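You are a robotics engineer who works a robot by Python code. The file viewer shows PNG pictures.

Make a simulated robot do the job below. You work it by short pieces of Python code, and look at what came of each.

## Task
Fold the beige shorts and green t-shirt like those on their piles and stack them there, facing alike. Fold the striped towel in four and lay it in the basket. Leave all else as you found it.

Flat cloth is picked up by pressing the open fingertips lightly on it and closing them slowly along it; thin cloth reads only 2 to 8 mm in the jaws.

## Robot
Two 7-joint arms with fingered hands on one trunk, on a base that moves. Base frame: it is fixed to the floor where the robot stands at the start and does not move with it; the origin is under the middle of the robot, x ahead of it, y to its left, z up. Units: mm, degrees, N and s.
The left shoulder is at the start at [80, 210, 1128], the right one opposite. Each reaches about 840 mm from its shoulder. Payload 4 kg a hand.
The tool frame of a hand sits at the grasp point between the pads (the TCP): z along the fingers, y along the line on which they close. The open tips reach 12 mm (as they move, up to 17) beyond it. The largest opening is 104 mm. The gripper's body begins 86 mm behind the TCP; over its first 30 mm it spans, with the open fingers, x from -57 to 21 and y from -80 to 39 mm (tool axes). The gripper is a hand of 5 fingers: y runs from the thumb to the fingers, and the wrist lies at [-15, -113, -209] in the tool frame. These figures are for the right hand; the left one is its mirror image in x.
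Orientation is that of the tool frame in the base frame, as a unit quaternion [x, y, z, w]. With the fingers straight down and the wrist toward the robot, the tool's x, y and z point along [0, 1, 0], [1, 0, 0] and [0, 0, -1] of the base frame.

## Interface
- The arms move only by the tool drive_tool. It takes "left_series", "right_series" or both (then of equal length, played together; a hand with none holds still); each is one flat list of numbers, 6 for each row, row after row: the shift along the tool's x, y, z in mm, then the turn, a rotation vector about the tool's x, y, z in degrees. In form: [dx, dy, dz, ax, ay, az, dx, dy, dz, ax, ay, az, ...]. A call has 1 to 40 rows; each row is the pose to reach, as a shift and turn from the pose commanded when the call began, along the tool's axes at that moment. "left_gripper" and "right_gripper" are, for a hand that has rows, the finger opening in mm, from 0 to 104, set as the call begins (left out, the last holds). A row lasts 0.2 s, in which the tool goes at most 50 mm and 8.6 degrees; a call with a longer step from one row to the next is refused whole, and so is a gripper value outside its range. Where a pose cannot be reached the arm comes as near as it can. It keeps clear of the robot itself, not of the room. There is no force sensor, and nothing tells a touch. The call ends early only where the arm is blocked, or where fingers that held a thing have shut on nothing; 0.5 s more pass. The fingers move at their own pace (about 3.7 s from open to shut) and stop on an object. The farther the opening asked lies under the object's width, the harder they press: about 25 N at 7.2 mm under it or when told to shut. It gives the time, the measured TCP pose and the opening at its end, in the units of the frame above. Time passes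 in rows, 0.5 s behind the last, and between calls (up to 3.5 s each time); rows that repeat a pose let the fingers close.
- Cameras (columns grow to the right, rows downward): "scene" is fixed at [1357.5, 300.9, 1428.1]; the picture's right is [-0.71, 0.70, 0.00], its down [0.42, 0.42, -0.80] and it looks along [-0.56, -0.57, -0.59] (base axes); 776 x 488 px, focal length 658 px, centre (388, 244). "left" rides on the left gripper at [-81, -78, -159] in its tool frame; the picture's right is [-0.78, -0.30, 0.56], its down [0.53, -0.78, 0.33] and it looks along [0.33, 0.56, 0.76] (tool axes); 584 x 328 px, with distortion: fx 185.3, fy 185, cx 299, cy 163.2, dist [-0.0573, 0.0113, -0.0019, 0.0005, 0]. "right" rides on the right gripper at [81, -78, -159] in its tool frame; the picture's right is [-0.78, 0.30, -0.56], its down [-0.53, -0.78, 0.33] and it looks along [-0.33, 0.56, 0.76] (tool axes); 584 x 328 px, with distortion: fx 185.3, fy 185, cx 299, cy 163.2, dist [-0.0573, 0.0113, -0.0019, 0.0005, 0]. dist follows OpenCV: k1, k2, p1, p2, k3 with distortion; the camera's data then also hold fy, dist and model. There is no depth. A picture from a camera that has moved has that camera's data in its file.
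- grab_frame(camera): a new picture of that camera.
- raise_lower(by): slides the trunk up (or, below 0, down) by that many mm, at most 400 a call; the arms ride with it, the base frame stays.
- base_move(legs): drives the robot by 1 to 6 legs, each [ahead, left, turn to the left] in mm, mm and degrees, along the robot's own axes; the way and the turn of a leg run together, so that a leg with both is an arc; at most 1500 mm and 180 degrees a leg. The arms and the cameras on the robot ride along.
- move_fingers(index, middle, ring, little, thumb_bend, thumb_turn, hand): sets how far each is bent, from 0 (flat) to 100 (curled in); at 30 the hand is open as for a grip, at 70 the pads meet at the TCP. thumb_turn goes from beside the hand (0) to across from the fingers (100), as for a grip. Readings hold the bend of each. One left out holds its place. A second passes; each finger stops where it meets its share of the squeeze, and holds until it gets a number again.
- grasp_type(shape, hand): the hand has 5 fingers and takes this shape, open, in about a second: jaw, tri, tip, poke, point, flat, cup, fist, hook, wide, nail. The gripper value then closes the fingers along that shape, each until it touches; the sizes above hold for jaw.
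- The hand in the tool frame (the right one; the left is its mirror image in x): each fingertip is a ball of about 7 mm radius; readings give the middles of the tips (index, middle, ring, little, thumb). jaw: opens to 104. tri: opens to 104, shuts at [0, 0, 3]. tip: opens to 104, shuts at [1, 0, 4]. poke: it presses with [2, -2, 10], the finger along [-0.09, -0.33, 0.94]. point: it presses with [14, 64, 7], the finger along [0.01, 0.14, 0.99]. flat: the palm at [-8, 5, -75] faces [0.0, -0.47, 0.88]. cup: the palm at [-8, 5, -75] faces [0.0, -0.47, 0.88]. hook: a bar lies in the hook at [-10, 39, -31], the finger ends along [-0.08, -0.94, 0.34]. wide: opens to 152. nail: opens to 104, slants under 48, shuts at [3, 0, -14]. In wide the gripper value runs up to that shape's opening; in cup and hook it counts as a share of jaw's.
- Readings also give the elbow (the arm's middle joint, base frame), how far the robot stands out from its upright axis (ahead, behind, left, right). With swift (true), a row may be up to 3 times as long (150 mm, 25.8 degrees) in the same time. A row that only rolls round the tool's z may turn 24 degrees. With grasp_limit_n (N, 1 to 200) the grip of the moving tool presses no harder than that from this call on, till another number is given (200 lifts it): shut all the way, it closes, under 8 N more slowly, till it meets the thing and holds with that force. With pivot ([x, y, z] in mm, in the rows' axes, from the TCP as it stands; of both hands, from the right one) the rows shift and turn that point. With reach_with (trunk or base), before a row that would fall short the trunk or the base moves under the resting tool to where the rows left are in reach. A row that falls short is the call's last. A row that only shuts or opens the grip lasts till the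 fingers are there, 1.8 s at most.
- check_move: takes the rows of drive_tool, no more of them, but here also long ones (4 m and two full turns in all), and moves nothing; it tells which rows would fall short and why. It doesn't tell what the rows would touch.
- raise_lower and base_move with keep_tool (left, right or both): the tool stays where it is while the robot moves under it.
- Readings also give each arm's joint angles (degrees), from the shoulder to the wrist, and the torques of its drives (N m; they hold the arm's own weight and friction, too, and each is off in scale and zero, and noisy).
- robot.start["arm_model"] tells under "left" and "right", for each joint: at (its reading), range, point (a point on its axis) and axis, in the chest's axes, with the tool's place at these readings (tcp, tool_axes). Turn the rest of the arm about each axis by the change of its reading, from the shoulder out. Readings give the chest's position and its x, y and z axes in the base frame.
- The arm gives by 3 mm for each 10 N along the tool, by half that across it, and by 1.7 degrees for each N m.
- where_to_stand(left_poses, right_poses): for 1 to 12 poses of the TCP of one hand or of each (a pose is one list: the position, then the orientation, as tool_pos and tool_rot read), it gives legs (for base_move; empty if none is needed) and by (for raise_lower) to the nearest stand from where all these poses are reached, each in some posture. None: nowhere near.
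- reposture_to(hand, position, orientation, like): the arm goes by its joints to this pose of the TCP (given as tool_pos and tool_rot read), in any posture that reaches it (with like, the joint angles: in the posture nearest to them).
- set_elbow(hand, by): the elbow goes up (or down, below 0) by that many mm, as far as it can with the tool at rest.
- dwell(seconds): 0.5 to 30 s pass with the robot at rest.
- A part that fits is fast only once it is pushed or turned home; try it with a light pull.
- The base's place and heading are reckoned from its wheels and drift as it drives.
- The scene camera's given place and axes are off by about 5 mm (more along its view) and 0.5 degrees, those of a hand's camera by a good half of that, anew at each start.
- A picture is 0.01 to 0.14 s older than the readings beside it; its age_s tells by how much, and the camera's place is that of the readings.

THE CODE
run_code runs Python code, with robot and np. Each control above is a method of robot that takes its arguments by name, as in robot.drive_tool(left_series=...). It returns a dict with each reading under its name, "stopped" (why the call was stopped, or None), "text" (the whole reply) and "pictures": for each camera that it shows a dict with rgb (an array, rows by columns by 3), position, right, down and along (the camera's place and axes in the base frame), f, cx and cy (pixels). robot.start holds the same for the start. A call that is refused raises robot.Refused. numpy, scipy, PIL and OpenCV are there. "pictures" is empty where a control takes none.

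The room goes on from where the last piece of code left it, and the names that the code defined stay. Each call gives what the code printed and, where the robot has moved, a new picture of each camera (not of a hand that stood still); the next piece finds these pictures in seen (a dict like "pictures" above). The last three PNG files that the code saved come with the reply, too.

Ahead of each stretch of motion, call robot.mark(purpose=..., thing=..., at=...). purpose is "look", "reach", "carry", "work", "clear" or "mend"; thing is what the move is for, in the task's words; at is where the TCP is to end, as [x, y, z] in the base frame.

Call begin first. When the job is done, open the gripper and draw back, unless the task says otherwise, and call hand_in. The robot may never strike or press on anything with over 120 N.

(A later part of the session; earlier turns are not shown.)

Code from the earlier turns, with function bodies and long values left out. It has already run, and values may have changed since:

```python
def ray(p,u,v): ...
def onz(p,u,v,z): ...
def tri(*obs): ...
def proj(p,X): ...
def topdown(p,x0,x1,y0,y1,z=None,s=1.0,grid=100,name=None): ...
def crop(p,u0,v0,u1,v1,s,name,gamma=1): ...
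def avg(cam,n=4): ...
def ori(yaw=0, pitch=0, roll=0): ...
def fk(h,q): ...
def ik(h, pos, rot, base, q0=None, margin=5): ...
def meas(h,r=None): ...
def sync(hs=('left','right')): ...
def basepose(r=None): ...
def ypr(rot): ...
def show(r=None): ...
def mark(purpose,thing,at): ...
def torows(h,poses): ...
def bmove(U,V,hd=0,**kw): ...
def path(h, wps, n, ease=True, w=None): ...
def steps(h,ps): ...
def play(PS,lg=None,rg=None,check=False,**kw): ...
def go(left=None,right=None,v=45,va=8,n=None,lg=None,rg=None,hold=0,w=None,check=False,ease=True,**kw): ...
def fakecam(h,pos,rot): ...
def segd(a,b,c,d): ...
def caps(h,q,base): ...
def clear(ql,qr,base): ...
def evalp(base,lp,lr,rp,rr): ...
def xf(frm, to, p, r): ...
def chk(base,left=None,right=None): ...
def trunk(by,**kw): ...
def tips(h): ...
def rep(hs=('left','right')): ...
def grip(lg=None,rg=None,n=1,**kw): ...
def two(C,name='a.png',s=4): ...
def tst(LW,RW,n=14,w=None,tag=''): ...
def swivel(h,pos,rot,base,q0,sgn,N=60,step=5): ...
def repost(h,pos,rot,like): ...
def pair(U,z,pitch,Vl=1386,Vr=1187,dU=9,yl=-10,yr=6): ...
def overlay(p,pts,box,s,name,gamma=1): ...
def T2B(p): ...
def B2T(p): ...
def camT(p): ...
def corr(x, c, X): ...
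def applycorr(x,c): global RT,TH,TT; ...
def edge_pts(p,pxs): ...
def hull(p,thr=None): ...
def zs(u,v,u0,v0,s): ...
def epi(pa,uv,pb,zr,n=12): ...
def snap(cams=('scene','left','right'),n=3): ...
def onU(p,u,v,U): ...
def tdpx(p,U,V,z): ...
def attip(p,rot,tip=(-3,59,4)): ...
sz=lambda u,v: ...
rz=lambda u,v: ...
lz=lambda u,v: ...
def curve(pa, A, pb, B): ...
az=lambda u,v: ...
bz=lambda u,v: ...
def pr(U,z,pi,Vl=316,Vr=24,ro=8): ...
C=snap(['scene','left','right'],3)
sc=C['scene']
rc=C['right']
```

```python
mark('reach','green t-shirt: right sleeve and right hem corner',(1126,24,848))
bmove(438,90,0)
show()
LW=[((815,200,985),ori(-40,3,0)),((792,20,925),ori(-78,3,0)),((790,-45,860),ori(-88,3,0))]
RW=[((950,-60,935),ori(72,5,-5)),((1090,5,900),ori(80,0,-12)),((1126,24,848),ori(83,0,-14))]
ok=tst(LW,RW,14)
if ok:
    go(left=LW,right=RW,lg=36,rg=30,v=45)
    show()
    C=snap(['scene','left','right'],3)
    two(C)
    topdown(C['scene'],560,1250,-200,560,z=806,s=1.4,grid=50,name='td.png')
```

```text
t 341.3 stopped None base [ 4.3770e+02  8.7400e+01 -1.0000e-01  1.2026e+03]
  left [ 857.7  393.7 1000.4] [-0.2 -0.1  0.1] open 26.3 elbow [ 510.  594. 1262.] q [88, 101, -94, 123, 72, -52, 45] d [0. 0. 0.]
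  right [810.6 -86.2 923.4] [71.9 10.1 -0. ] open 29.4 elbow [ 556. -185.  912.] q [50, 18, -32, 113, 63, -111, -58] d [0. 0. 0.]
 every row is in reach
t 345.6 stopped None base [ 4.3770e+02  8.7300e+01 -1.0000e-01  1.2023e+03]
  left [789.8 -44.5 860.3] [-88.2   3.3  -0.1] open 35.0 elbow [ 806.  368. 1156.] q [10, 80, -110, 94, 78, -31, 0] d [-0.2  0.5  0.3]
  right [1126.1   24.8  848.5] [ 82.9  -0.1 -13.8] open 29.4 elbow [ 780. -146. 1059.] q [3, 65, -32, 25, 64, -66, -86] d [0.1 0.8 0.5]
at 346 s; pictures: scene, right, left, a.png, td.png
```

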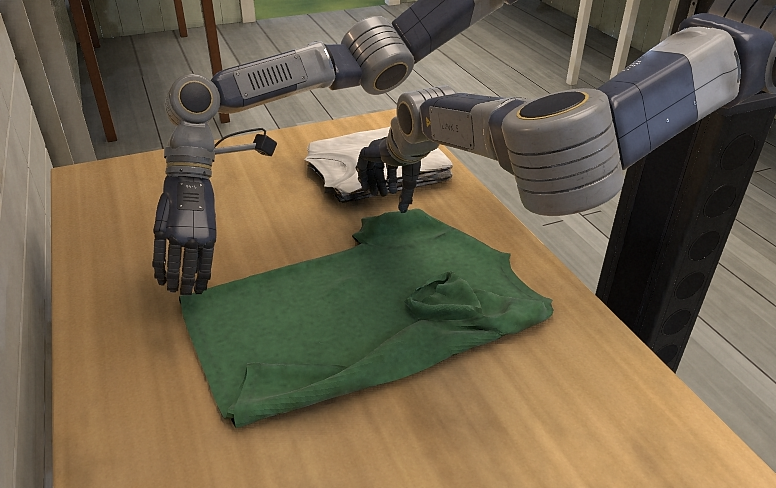

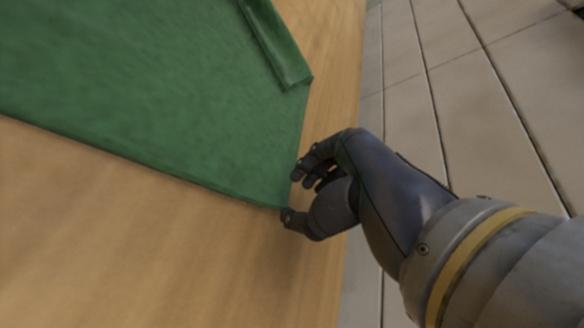

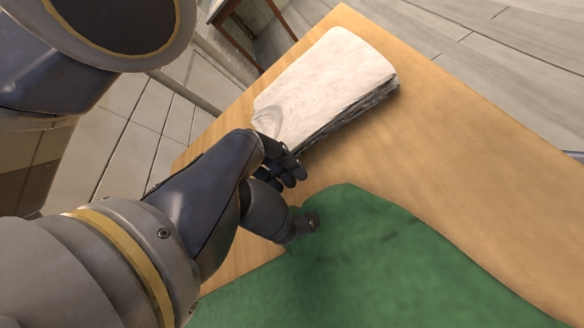

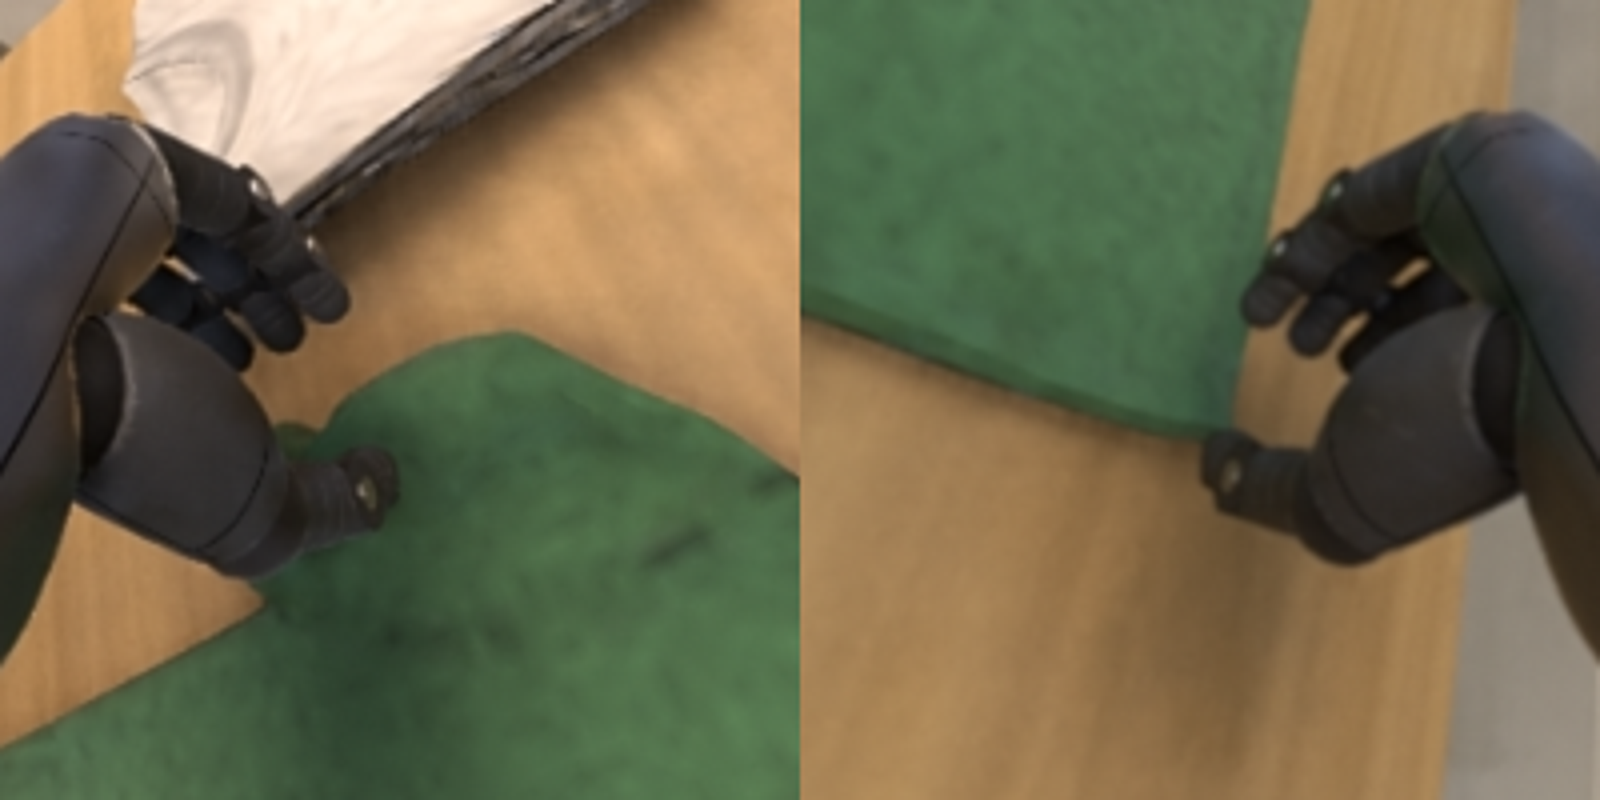

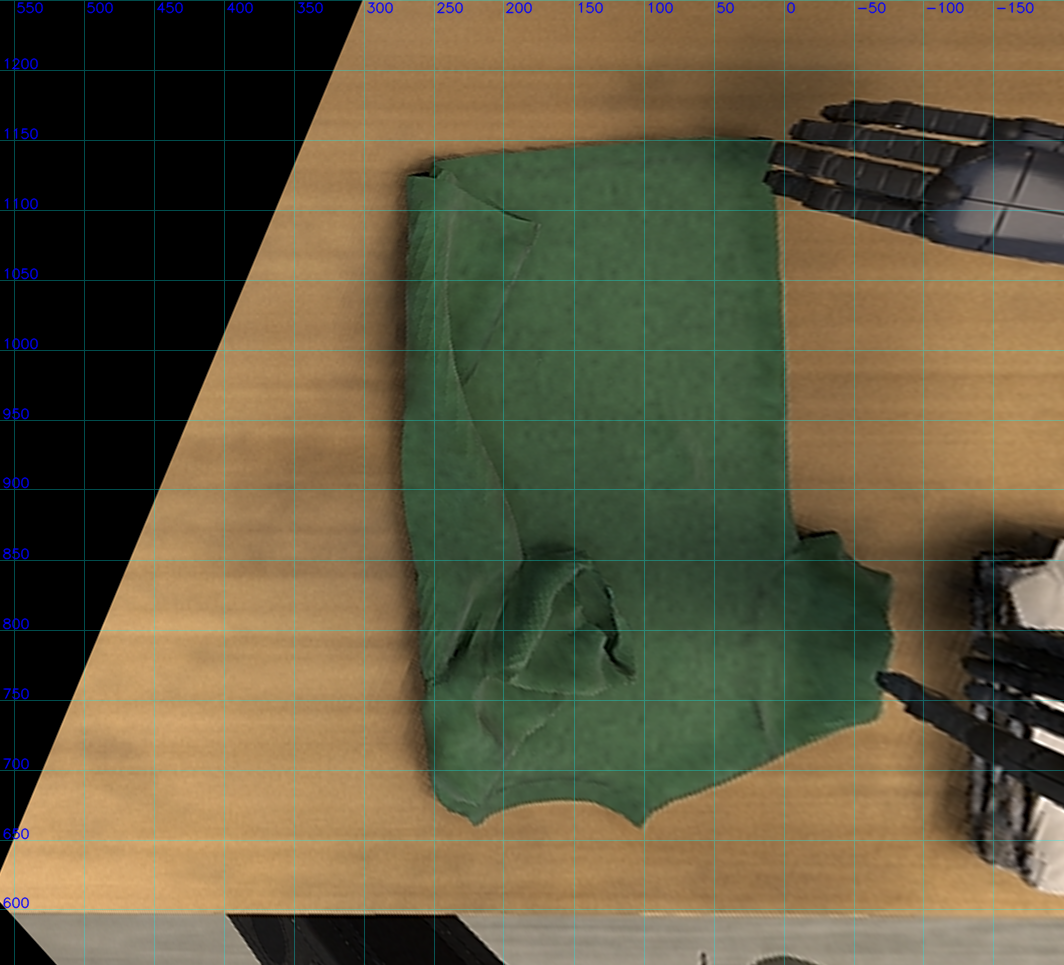

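```python
rc=C['right'];lc=C['left'];sc=C['scene']
for uv in [(0,114),(100,150),(200,187),(270,208),(288,195),(297,140),(312,78),(285,91)]:
    print(uv,onz(rc,*uv,803).round(0))
print(tri((sc,421.5,209.5),(lc,351,183)))
for uv in [(351,183),(330,186),(315,193),(304,204),(294,206),(286,250),(420,218)]:
    print(uv,onz(lc,*uv,815).round(0),onz(lc,*uv,803).round(0))
print(tips('left').round(0));print(tips('right').round(0))
crop(lc,260,120,420,260,6,'l.png')
crop(rc,200,0,340,110,8,'r.png')
```

```text
(0, 114) [933.  -4. 803.]
(100, 150) [976.  -1. 803.]
(200, 187) [1048.    6.  803.]
(270, 208) [1131.   17.  803.]
(288, 195) [1153.   44.  803.]
(297, 140) [1143.  129.  803.]
(312, 78) [1136.  276.  803.]
(285, 91) [1094.  190.  803.]
(array([743.014798  , -49.31585897, 818.03117438]), [3.0829789525531894, 3.0829789525531055])
(351, 183) [746. -53. 815.] [748. -59. 803.]
(330, 186) [771. -63. 815.] [775. -69. 803.]
(315, 193) [793. -65. 815.] [799. -71. 803.]
(304, 204) [813. -58. 815.] [820. -64. 803.]
(294, 206) [829. -63. 815.] [836. -69. 803.]
(286, 250) [856. -14. 815.] [865. -17. 803.]
(420, 218) [703.   9. 815.] [703.   8. 803.]
[[785. -71. 858.]
 [802. -69. 857.]
 [819. -69. 861.]
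 [832. -69. 874.]
 [789. -18. 857.]]
[[1124.   47.  843.]
 [1140.   46.  848.]
 [1156.   43.  855.]
 [1167.   45.  871.]
 [1125.    3.  846.]]
at 346 s; pictures: l.png, r.png
```

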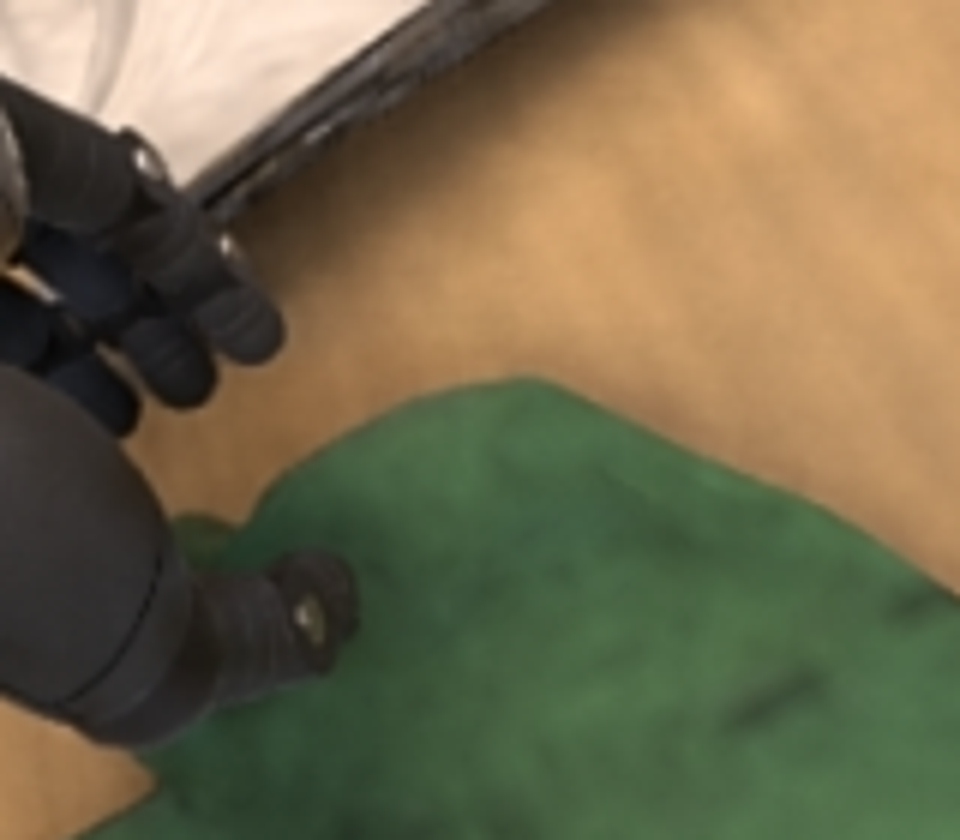

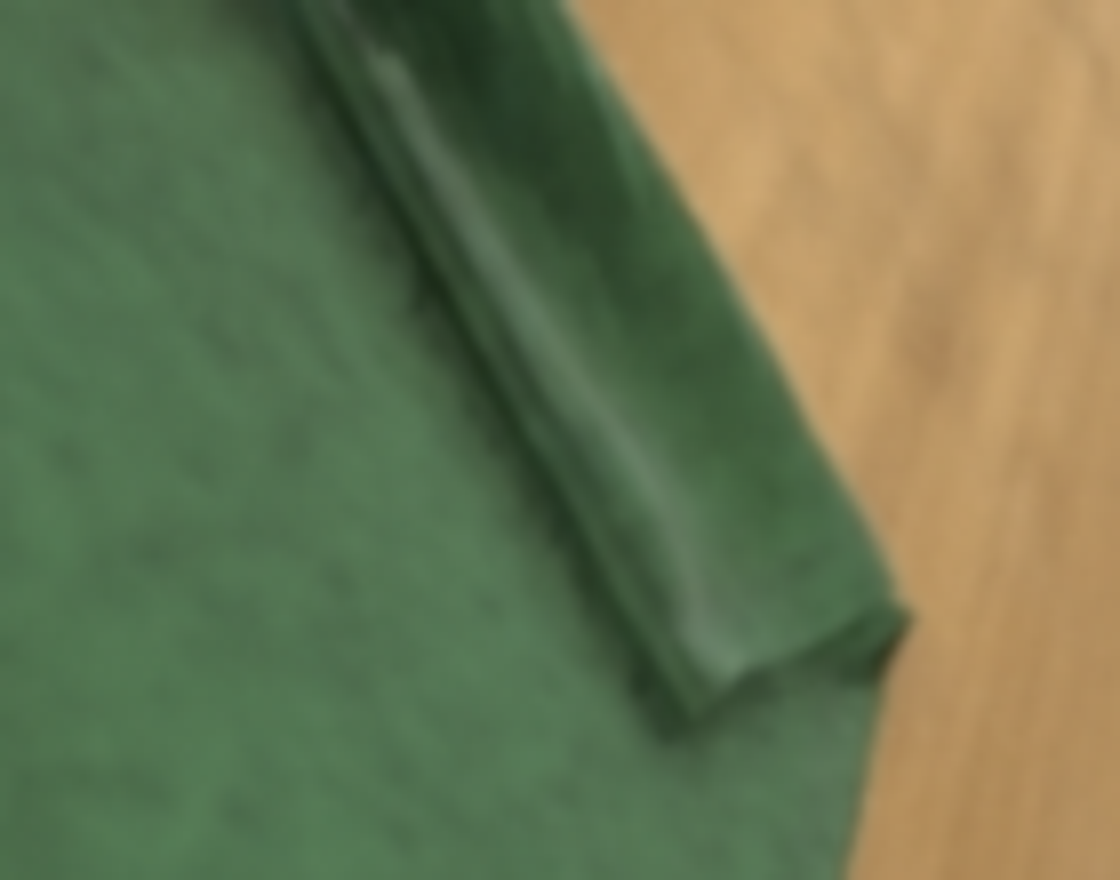

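```python
mark('reach','green t-shirt: pinch right sleeve and right hem corner',(1127,26,811))
go(left=[((786,-54,835),ori(-88,2,0)),((786,-55,811.5),ori(-88,2,0))],right=[((1127,26,830),ori(84,3,-14)),((1127,26,811),ori(84,3,-14))],lg=26,rg=24,v=16)
show()
print(tips('left').round(0));print(tips('right').round(0))
C0=snap(['left','right'],2)
grip(0,0,n=2)
show()
C=snap(['scene','left','right'],3)
two(C0,'b.png')
two(C)
```

```text
t 347.1 stopped None base [ 4.3770e+02  8.7300e+01 -1.0000e-01  1.2021e+03]
  left [784.6 -56.4 815.3] [-88.3   2.2   0. ] open 24.4 elbow [ 806.  345. 1131.] q [6, 75, -113, 88, 74, -28, 0] d [-1.4 -1.4  3.8]
  right [1127.3   27.4  815. ] [ 84.    3.3 -14.1] open 24.9 elbow [ 782. -133. 1061.] q [0, 65, -28, 14, 68, -62, -98] d [0.3 1.4 4. ]
[[780. -77. 812.]
 [796. -76. 813.]
 [813. -76. 816.]
 [828. -77. 828.]
 [784. -39. 812.]]
[[1124.   46.  811.]
 [1141.   45.  816.]
 [1156.   44.  822.]
 [1167.   43.  840.]
 [1126.    9.  811.]]
t 349.6 stopped None base [ 4.3770e+02  8.7300e+01 -1.0000e-01  1.2019e+03]
  left [785.4 -54.6 814.4] [-88.3   2.    0.1] open 0.0 elbow [ 806.  346. 1131.] q [6, 75, -113, 88, 74, -28, 1] d [-0.6  0.4  2.9]
  right [1129.    28.   815.7] [ 83.9   3.4 -14.3] open 0.0 elbow [ 782. -133. 1062.] q [0, 66, -28, 14, 68, -62, -98] d [2.  2.  4.7]
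at 350 s; pictures: scene, right, left, b.png, a.png
```

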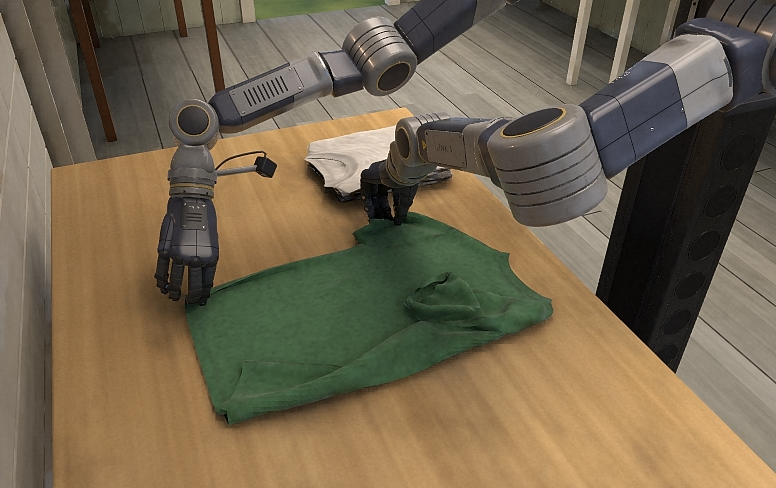

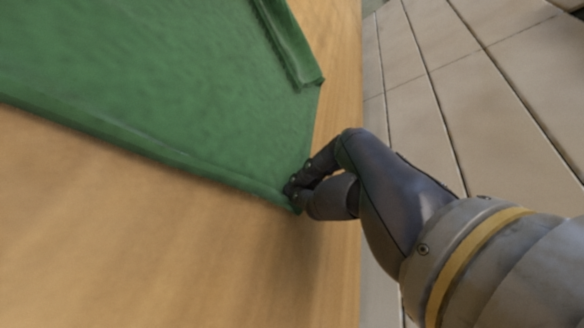

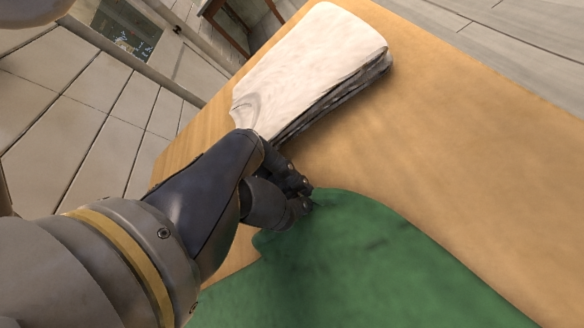

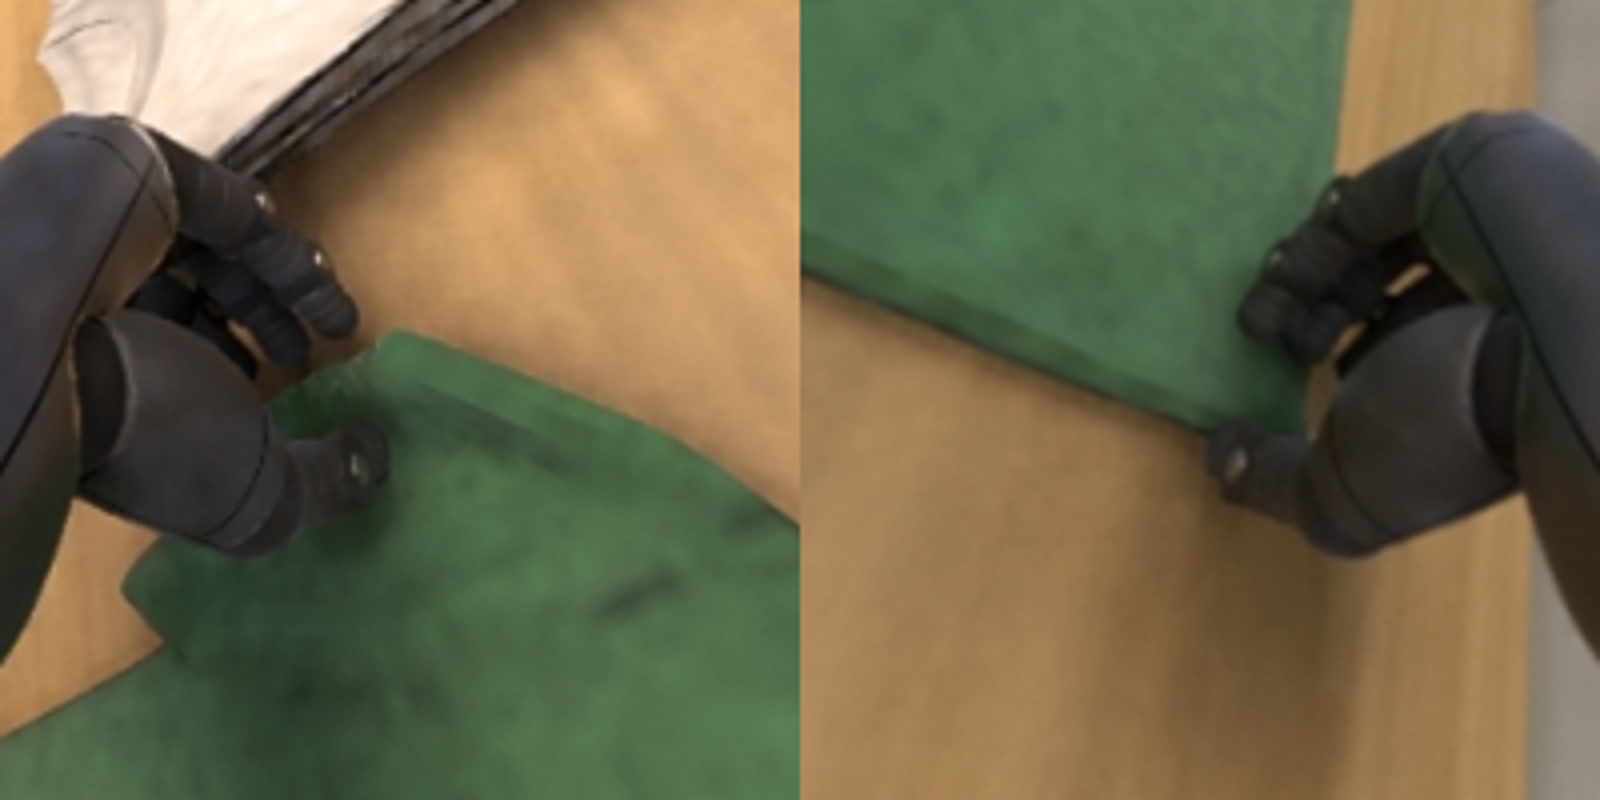

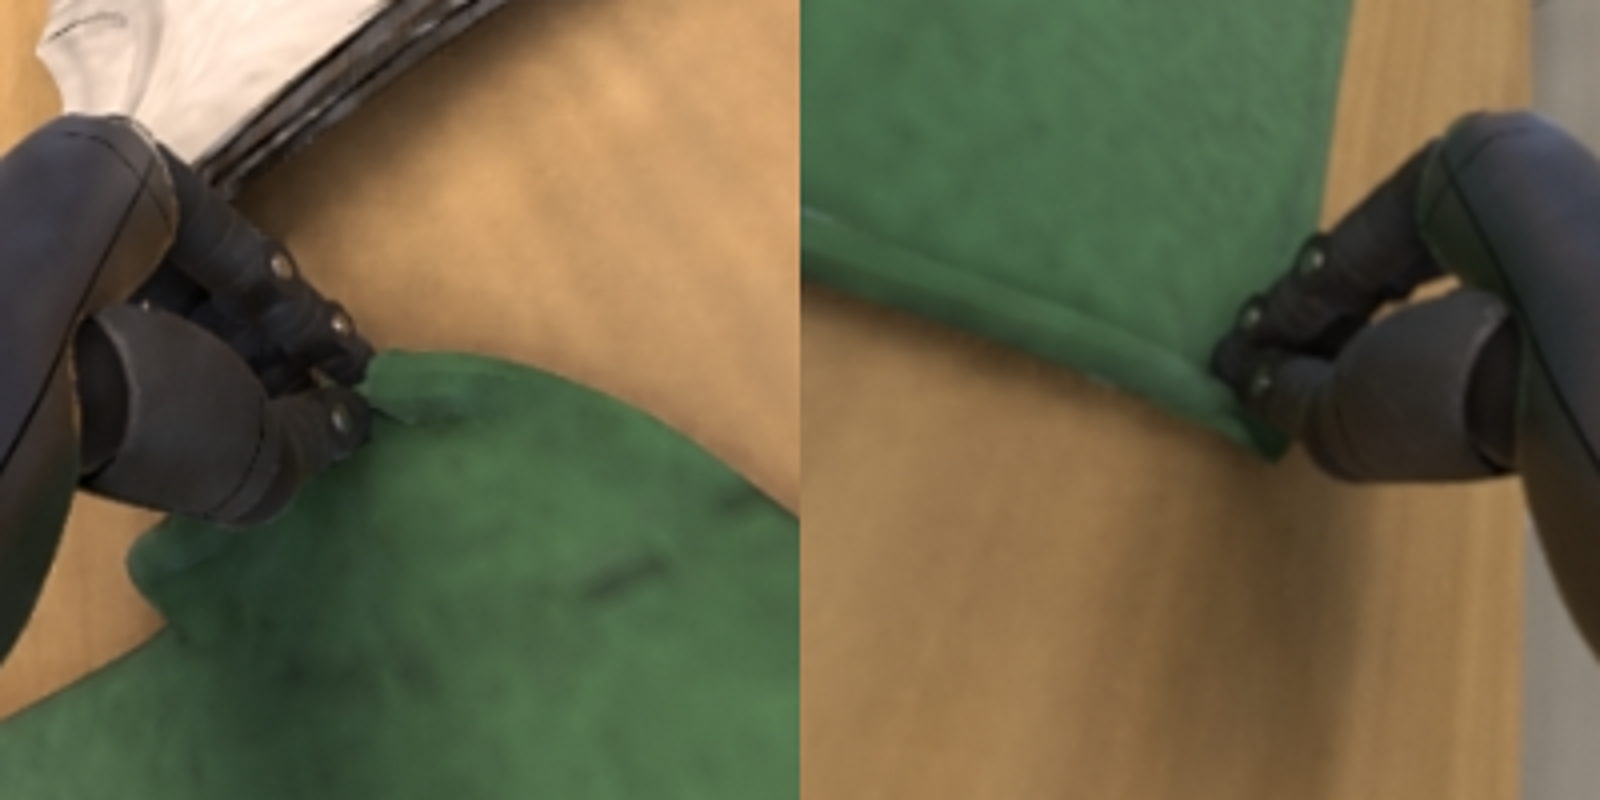

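```python
mark('work','green t-shirt: fold the right side in',(783,30,892))
go(left=[((786,-42,852),ori(-88,2,0)),((784,-10,882),ori(-88,3,0)),((783,30,892),ori(-88,4,0))],
   right=[((1126,30,828),ori(84,3,-14)),((1125,42,842),ori(85,2,-16)),((1124,60,848),ori(87,0,-19))],v=28)
show()
C=snap(['scene','left','right'],3)
two(C)
crop(C['scene'],150,150,600,440,2.7,'b.png',1.4)
```

```text
t 352.0 stopped None base [ 4.3770e+02  8.7300e+01 -1.0000e-01  1.2025e+03]
  left [782.6  31.2 892.2] [-88.    4.2  -0.1] open 0.0 elbow [ 778.  448. 1179.] q [26, 84, -110, 107, 84, -32, -8] d [-0.4  1.2  0.2]
  right [1124.    60.9  848.7] [ 86.6  -0.2 -18.8] open 0.0 elbow [ 773. -136. 1046.] q [1, 62, -33, 30, 62, -62, -87] d [0.  0.9 0.7]
at 358 s; pictures: scene, right, left, a.png, b.png
```

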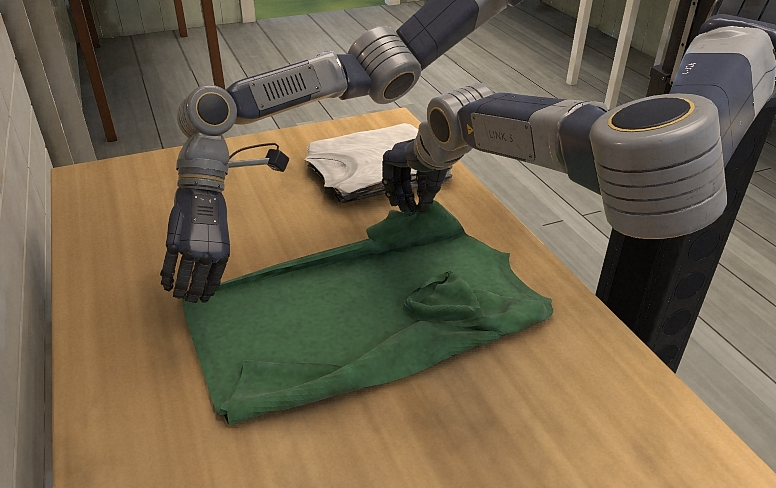

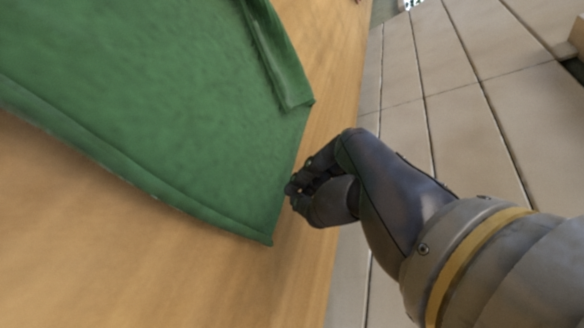

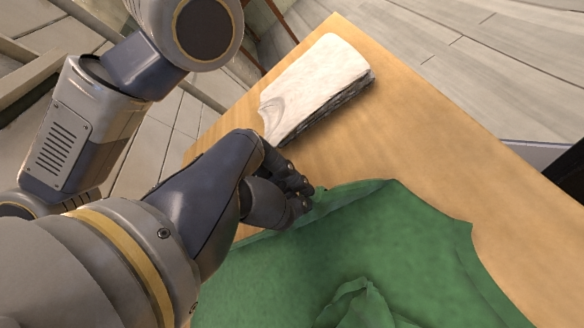

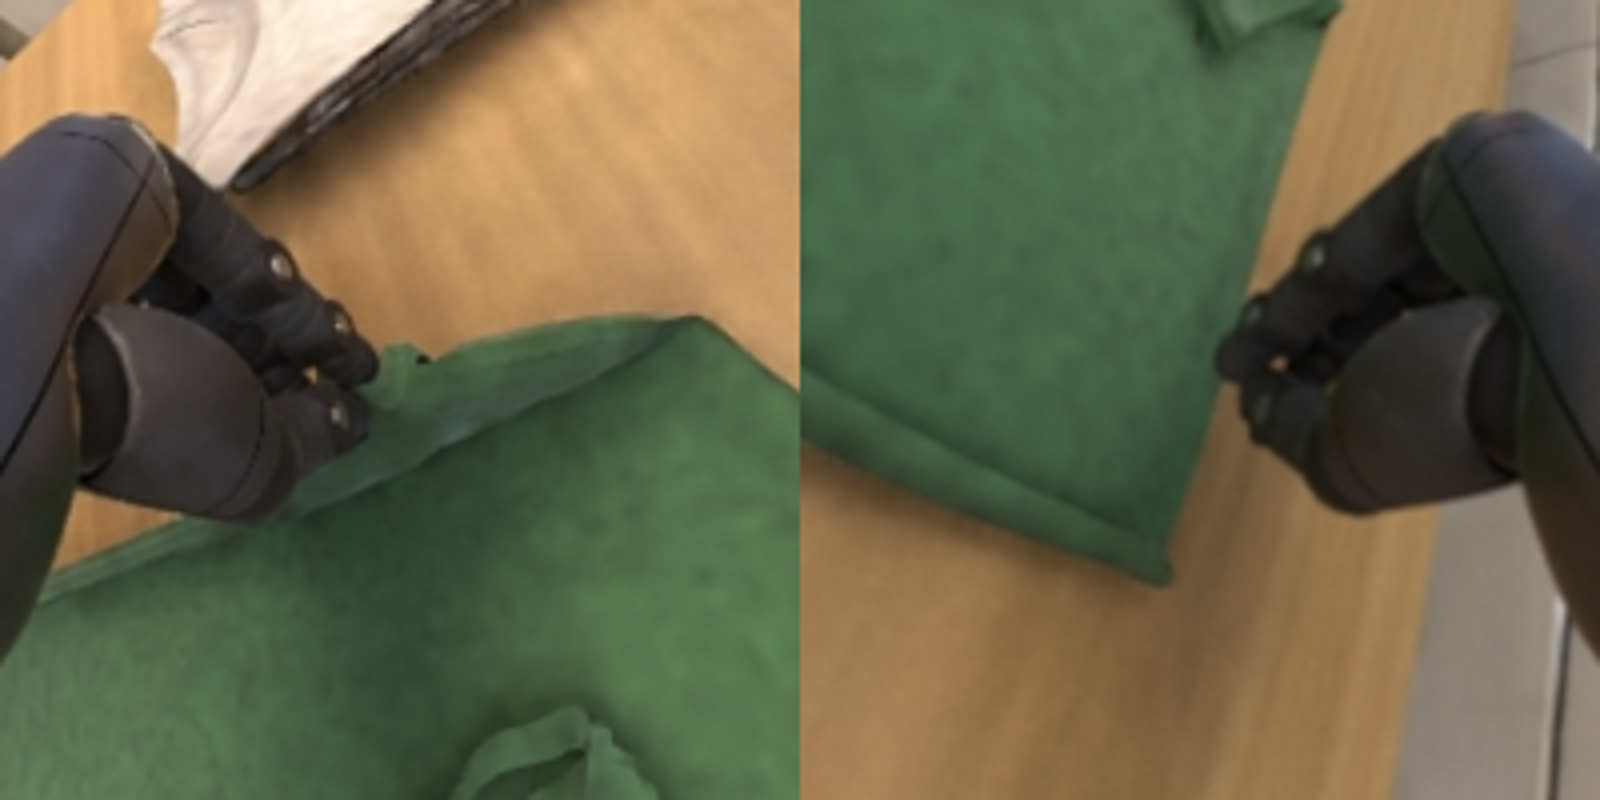

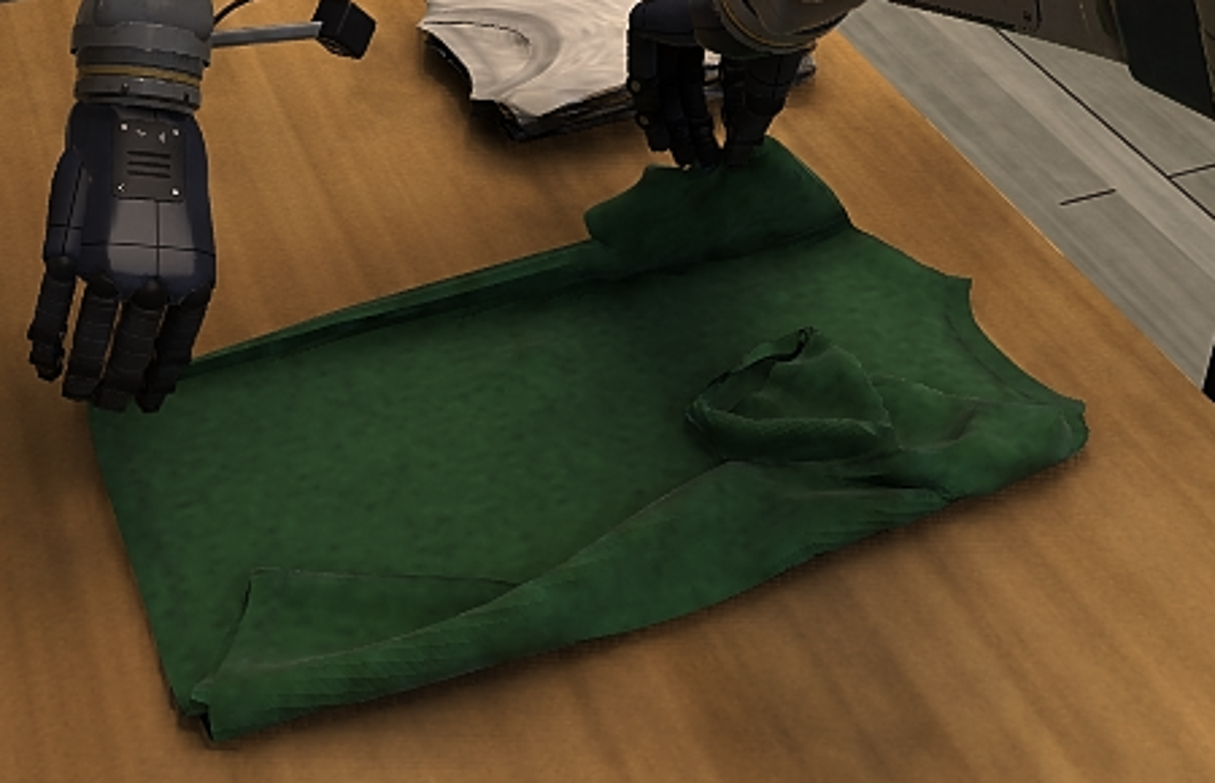

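```python
rc=C['right']
for uv in [(272,245),(230,231),(200,219),(160,201),(280,205),(315,102)]:
    print(uv,onz(rc,*uv,802).round(0))
for yaw,roll in [(60,0),(66,-3),(70,-5),(75,-7)]:
    print(yaw,roll,tst(None,[((1124,28,835),ori(yaw,1,roll)),((1124,28,810),ori(yaw,1,roll))],6))
```

```text
(272, 245) [1158.   17.  802.]
(230, 231) [1098.   12.  802.]
(200, 219) [1065.   11.  802.]
(160, 201) [1030.   11.  802.]
(280, 205) [1149.   64.  802.]
(315, 102) [1148.  271.  802.]
 every row is in reach
60 0 True
 every row is in reach
66 -3 True
 every row is in reach
70 -5 True
 every row is in reach
75 -7 True
at 364 s; pictures: scene
```

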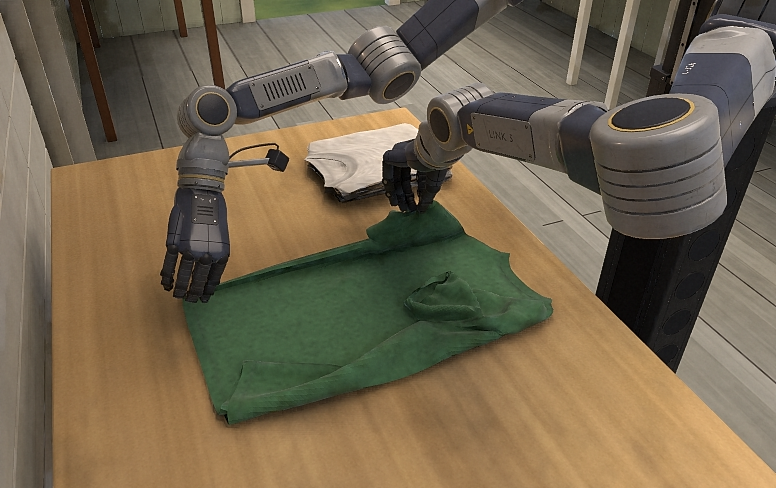

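```python
mark('mend','green t-shirt: hem corner slipped, pinch it again',(1122,35,810))
go(right=[((1122,42,842),ori(74,1,-8)),((1122,35,828),ori(68,1,-4))],rg=38,v=12,va=5)
go(right=[((1122,35,810),ori(68,1,-4))],v=10)
print(tips('right').round(0))
grip(None,0,n=2)
mark('work','green t-shirt: fold the right side in',(1122,62,845))
go(right=[((1122,40,826),ori(68,1,-4)),((1122,60,845),ori(74,0,-10))],v=14,va=4)
show()
C=snap(['scene','right'],2)
crop(C['right'],150,60,400,300,4,'r.png')
crop(C['scene'],150,150,600,440,2.7,'b.png',1.4)
```

```text
[[1127.   63.  811.]
 [1143.   55.  812.]
 [1158.   52.  816.]
 [1172.   48.  831.]
 [1114.   12.  811.]]
t 372.1 stopped None base [ 4.3770e+02  8.7300e+01 -1.0000e-01  1.2023e+03]
  left [783.   30.8 892.3] [-88.    4.1  -0. ] open 0.0 elbow [ 778.  448. 1179.] q [26, 84, -110, 107, 84, -32, -8] d [0.  0.8 0.3]
  right [1121.8   61.4  845.9] [ 74.   0. -10.] open 0.0 elbow [ 779. -130. 1057.] q [-1, 64, -35, 27, 61, -62, -71] d [-0.2  1.4  0.9]
at 375 s; pictures: scene, right, r.png, b.png
```

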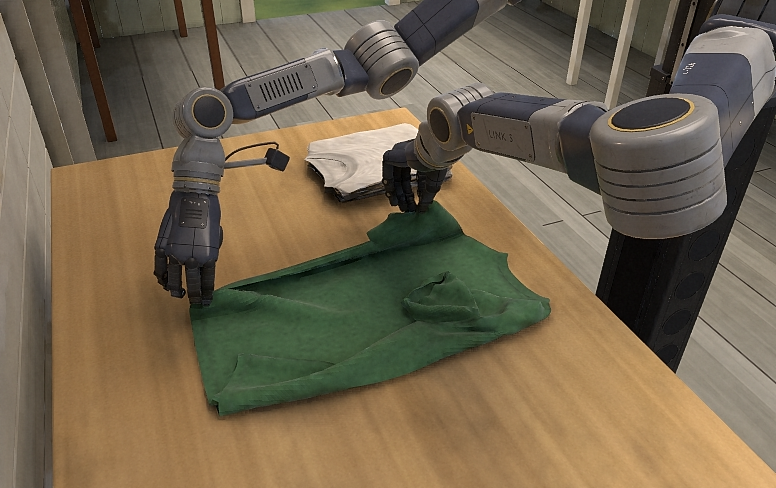

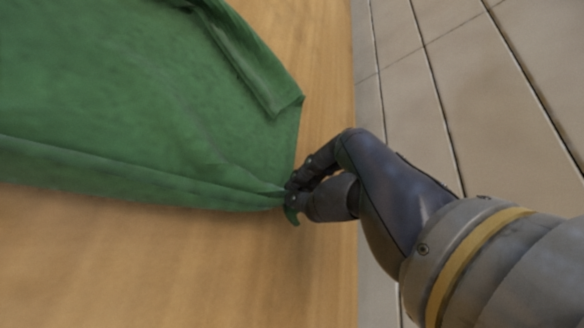

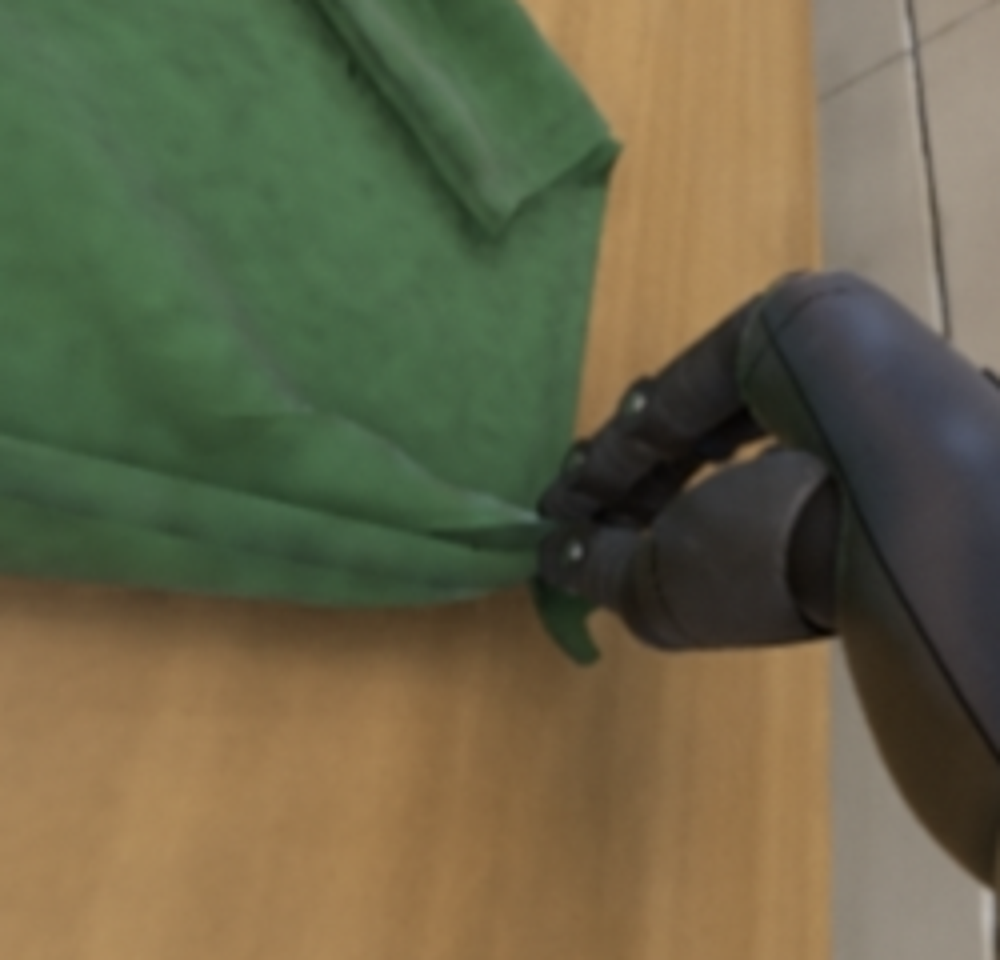

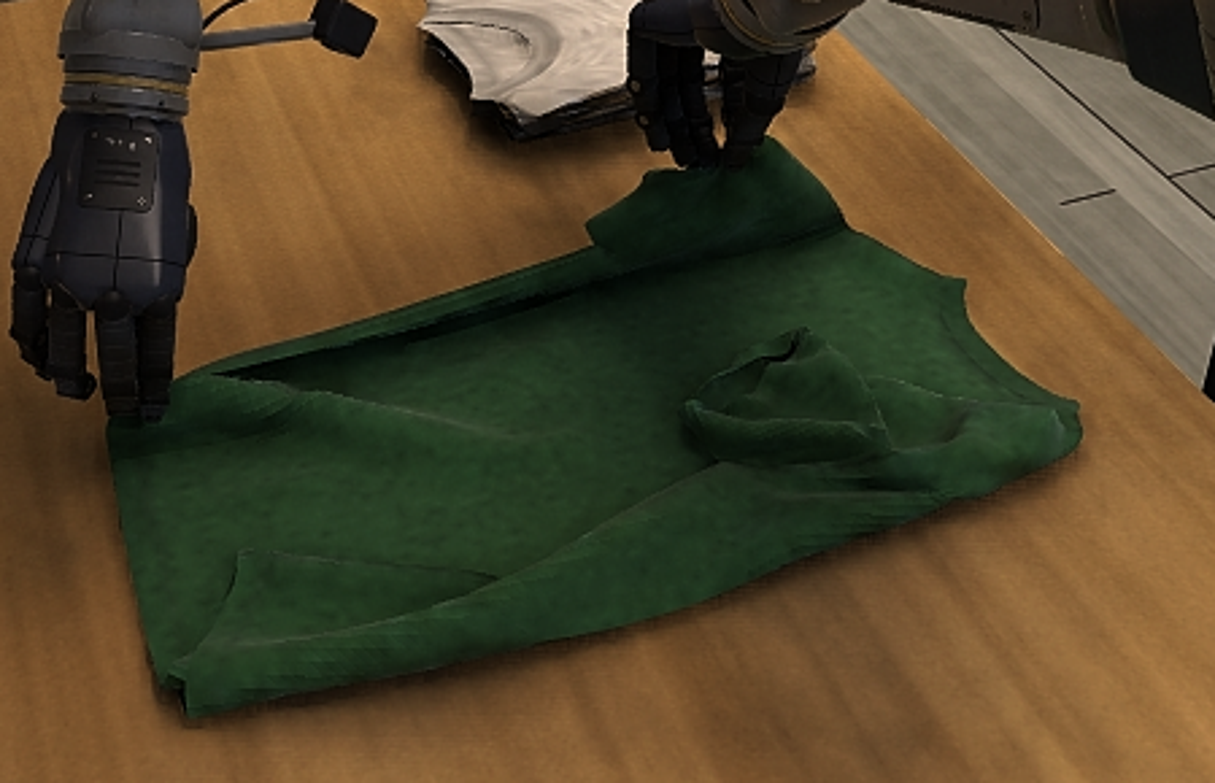

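```python
topdown(C['scene'],600,1250,-150,400,z=806,s=1.6,grid=50,name='td.png')
rc=C['right']
for uv in [(305,97),(273,118),(298,225),(290,190)]:
    print(uv,onz(rc,*uv,803).round(0))
```

```text
(305, 97) [1154.  250.  803.]
(273, 118) [1101.  172.  803.]
(298, 225) [1168.   40.  803.]
(290, 190) [1147.   82.  803.]
at 375 s; pictures: td.png
```

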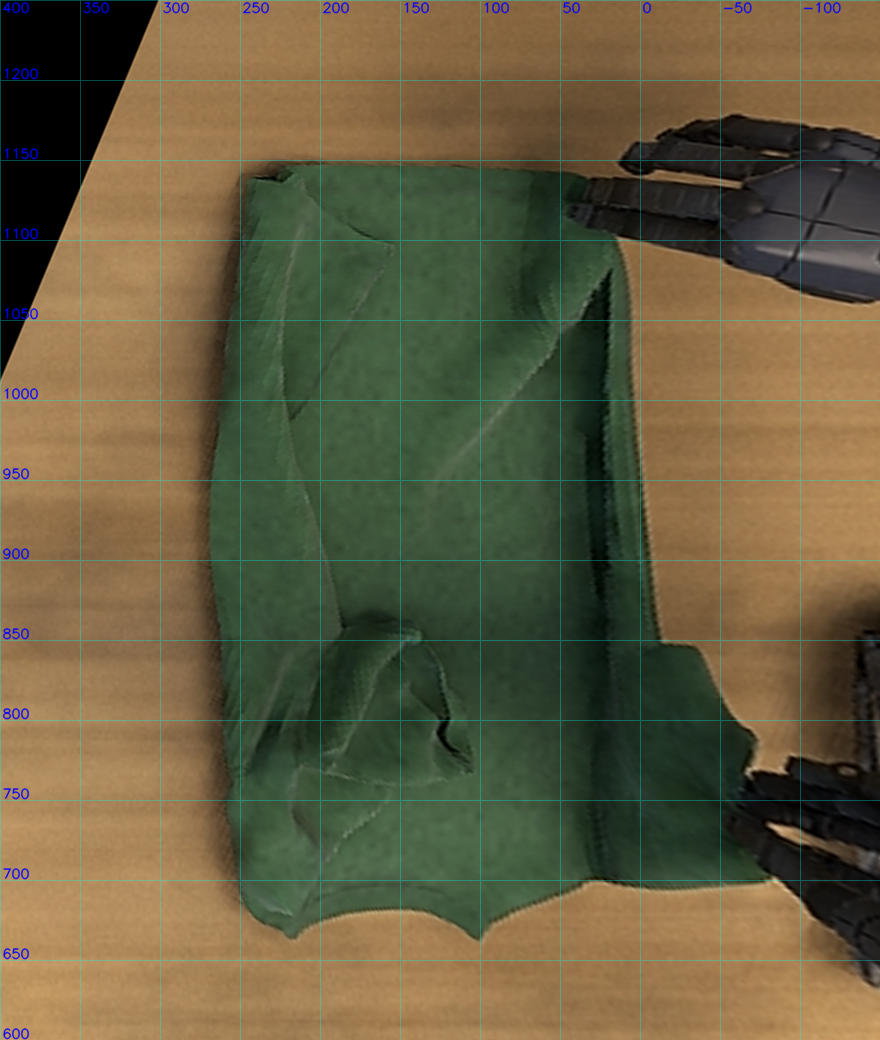

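```python
mark('work','green t-shirt: fold the right side in',(783,140,856))
LW=[((783,85,885),ori(-88,8,0)),((783,140,856),ori(-88,14,0))]
RW=[((1122,85,843),ori(84,-4,-18)),((1122,105,830),ori(94,-8,-25))]
if tst(LW,RW,8):
    go(left=LW,right=RW,v=22,va=4)
    show()
    C=snap(['scene','left','right'],3)
    two(C)
    topdown(C['scene'],600,1250,-150,400,z=806,s=1.6,grid=50,name='td.png')
    crop(C['scene'],150,150,600,440,2.7,'b.png',1.4)
```

```text
every row is in reach
t 379.4 stopped None base [ 4.3770e+02  8.7300e+01 -1.0000e-01  1.2026e+03]
  left [782.7 140.3 855.6] [-87.9  14.   -0.1] open 0.0 elbow [ 646.  554. 1109.] q [60, 70, -116, 108, 106, -35, -59] d [-0.3  0.3 -0.4]
  right [1121.9  105.9  830.7] [ 93.9  -7.9 -25.1] open 0.0 elbow [ 775. -108. 1051.] q [-6, 63, -38, 27, 59, -57, -91] d [-0.1  0.9  0.7]
at 379 s; pictures: scene, right, left, a.png, td.png, b.png
```

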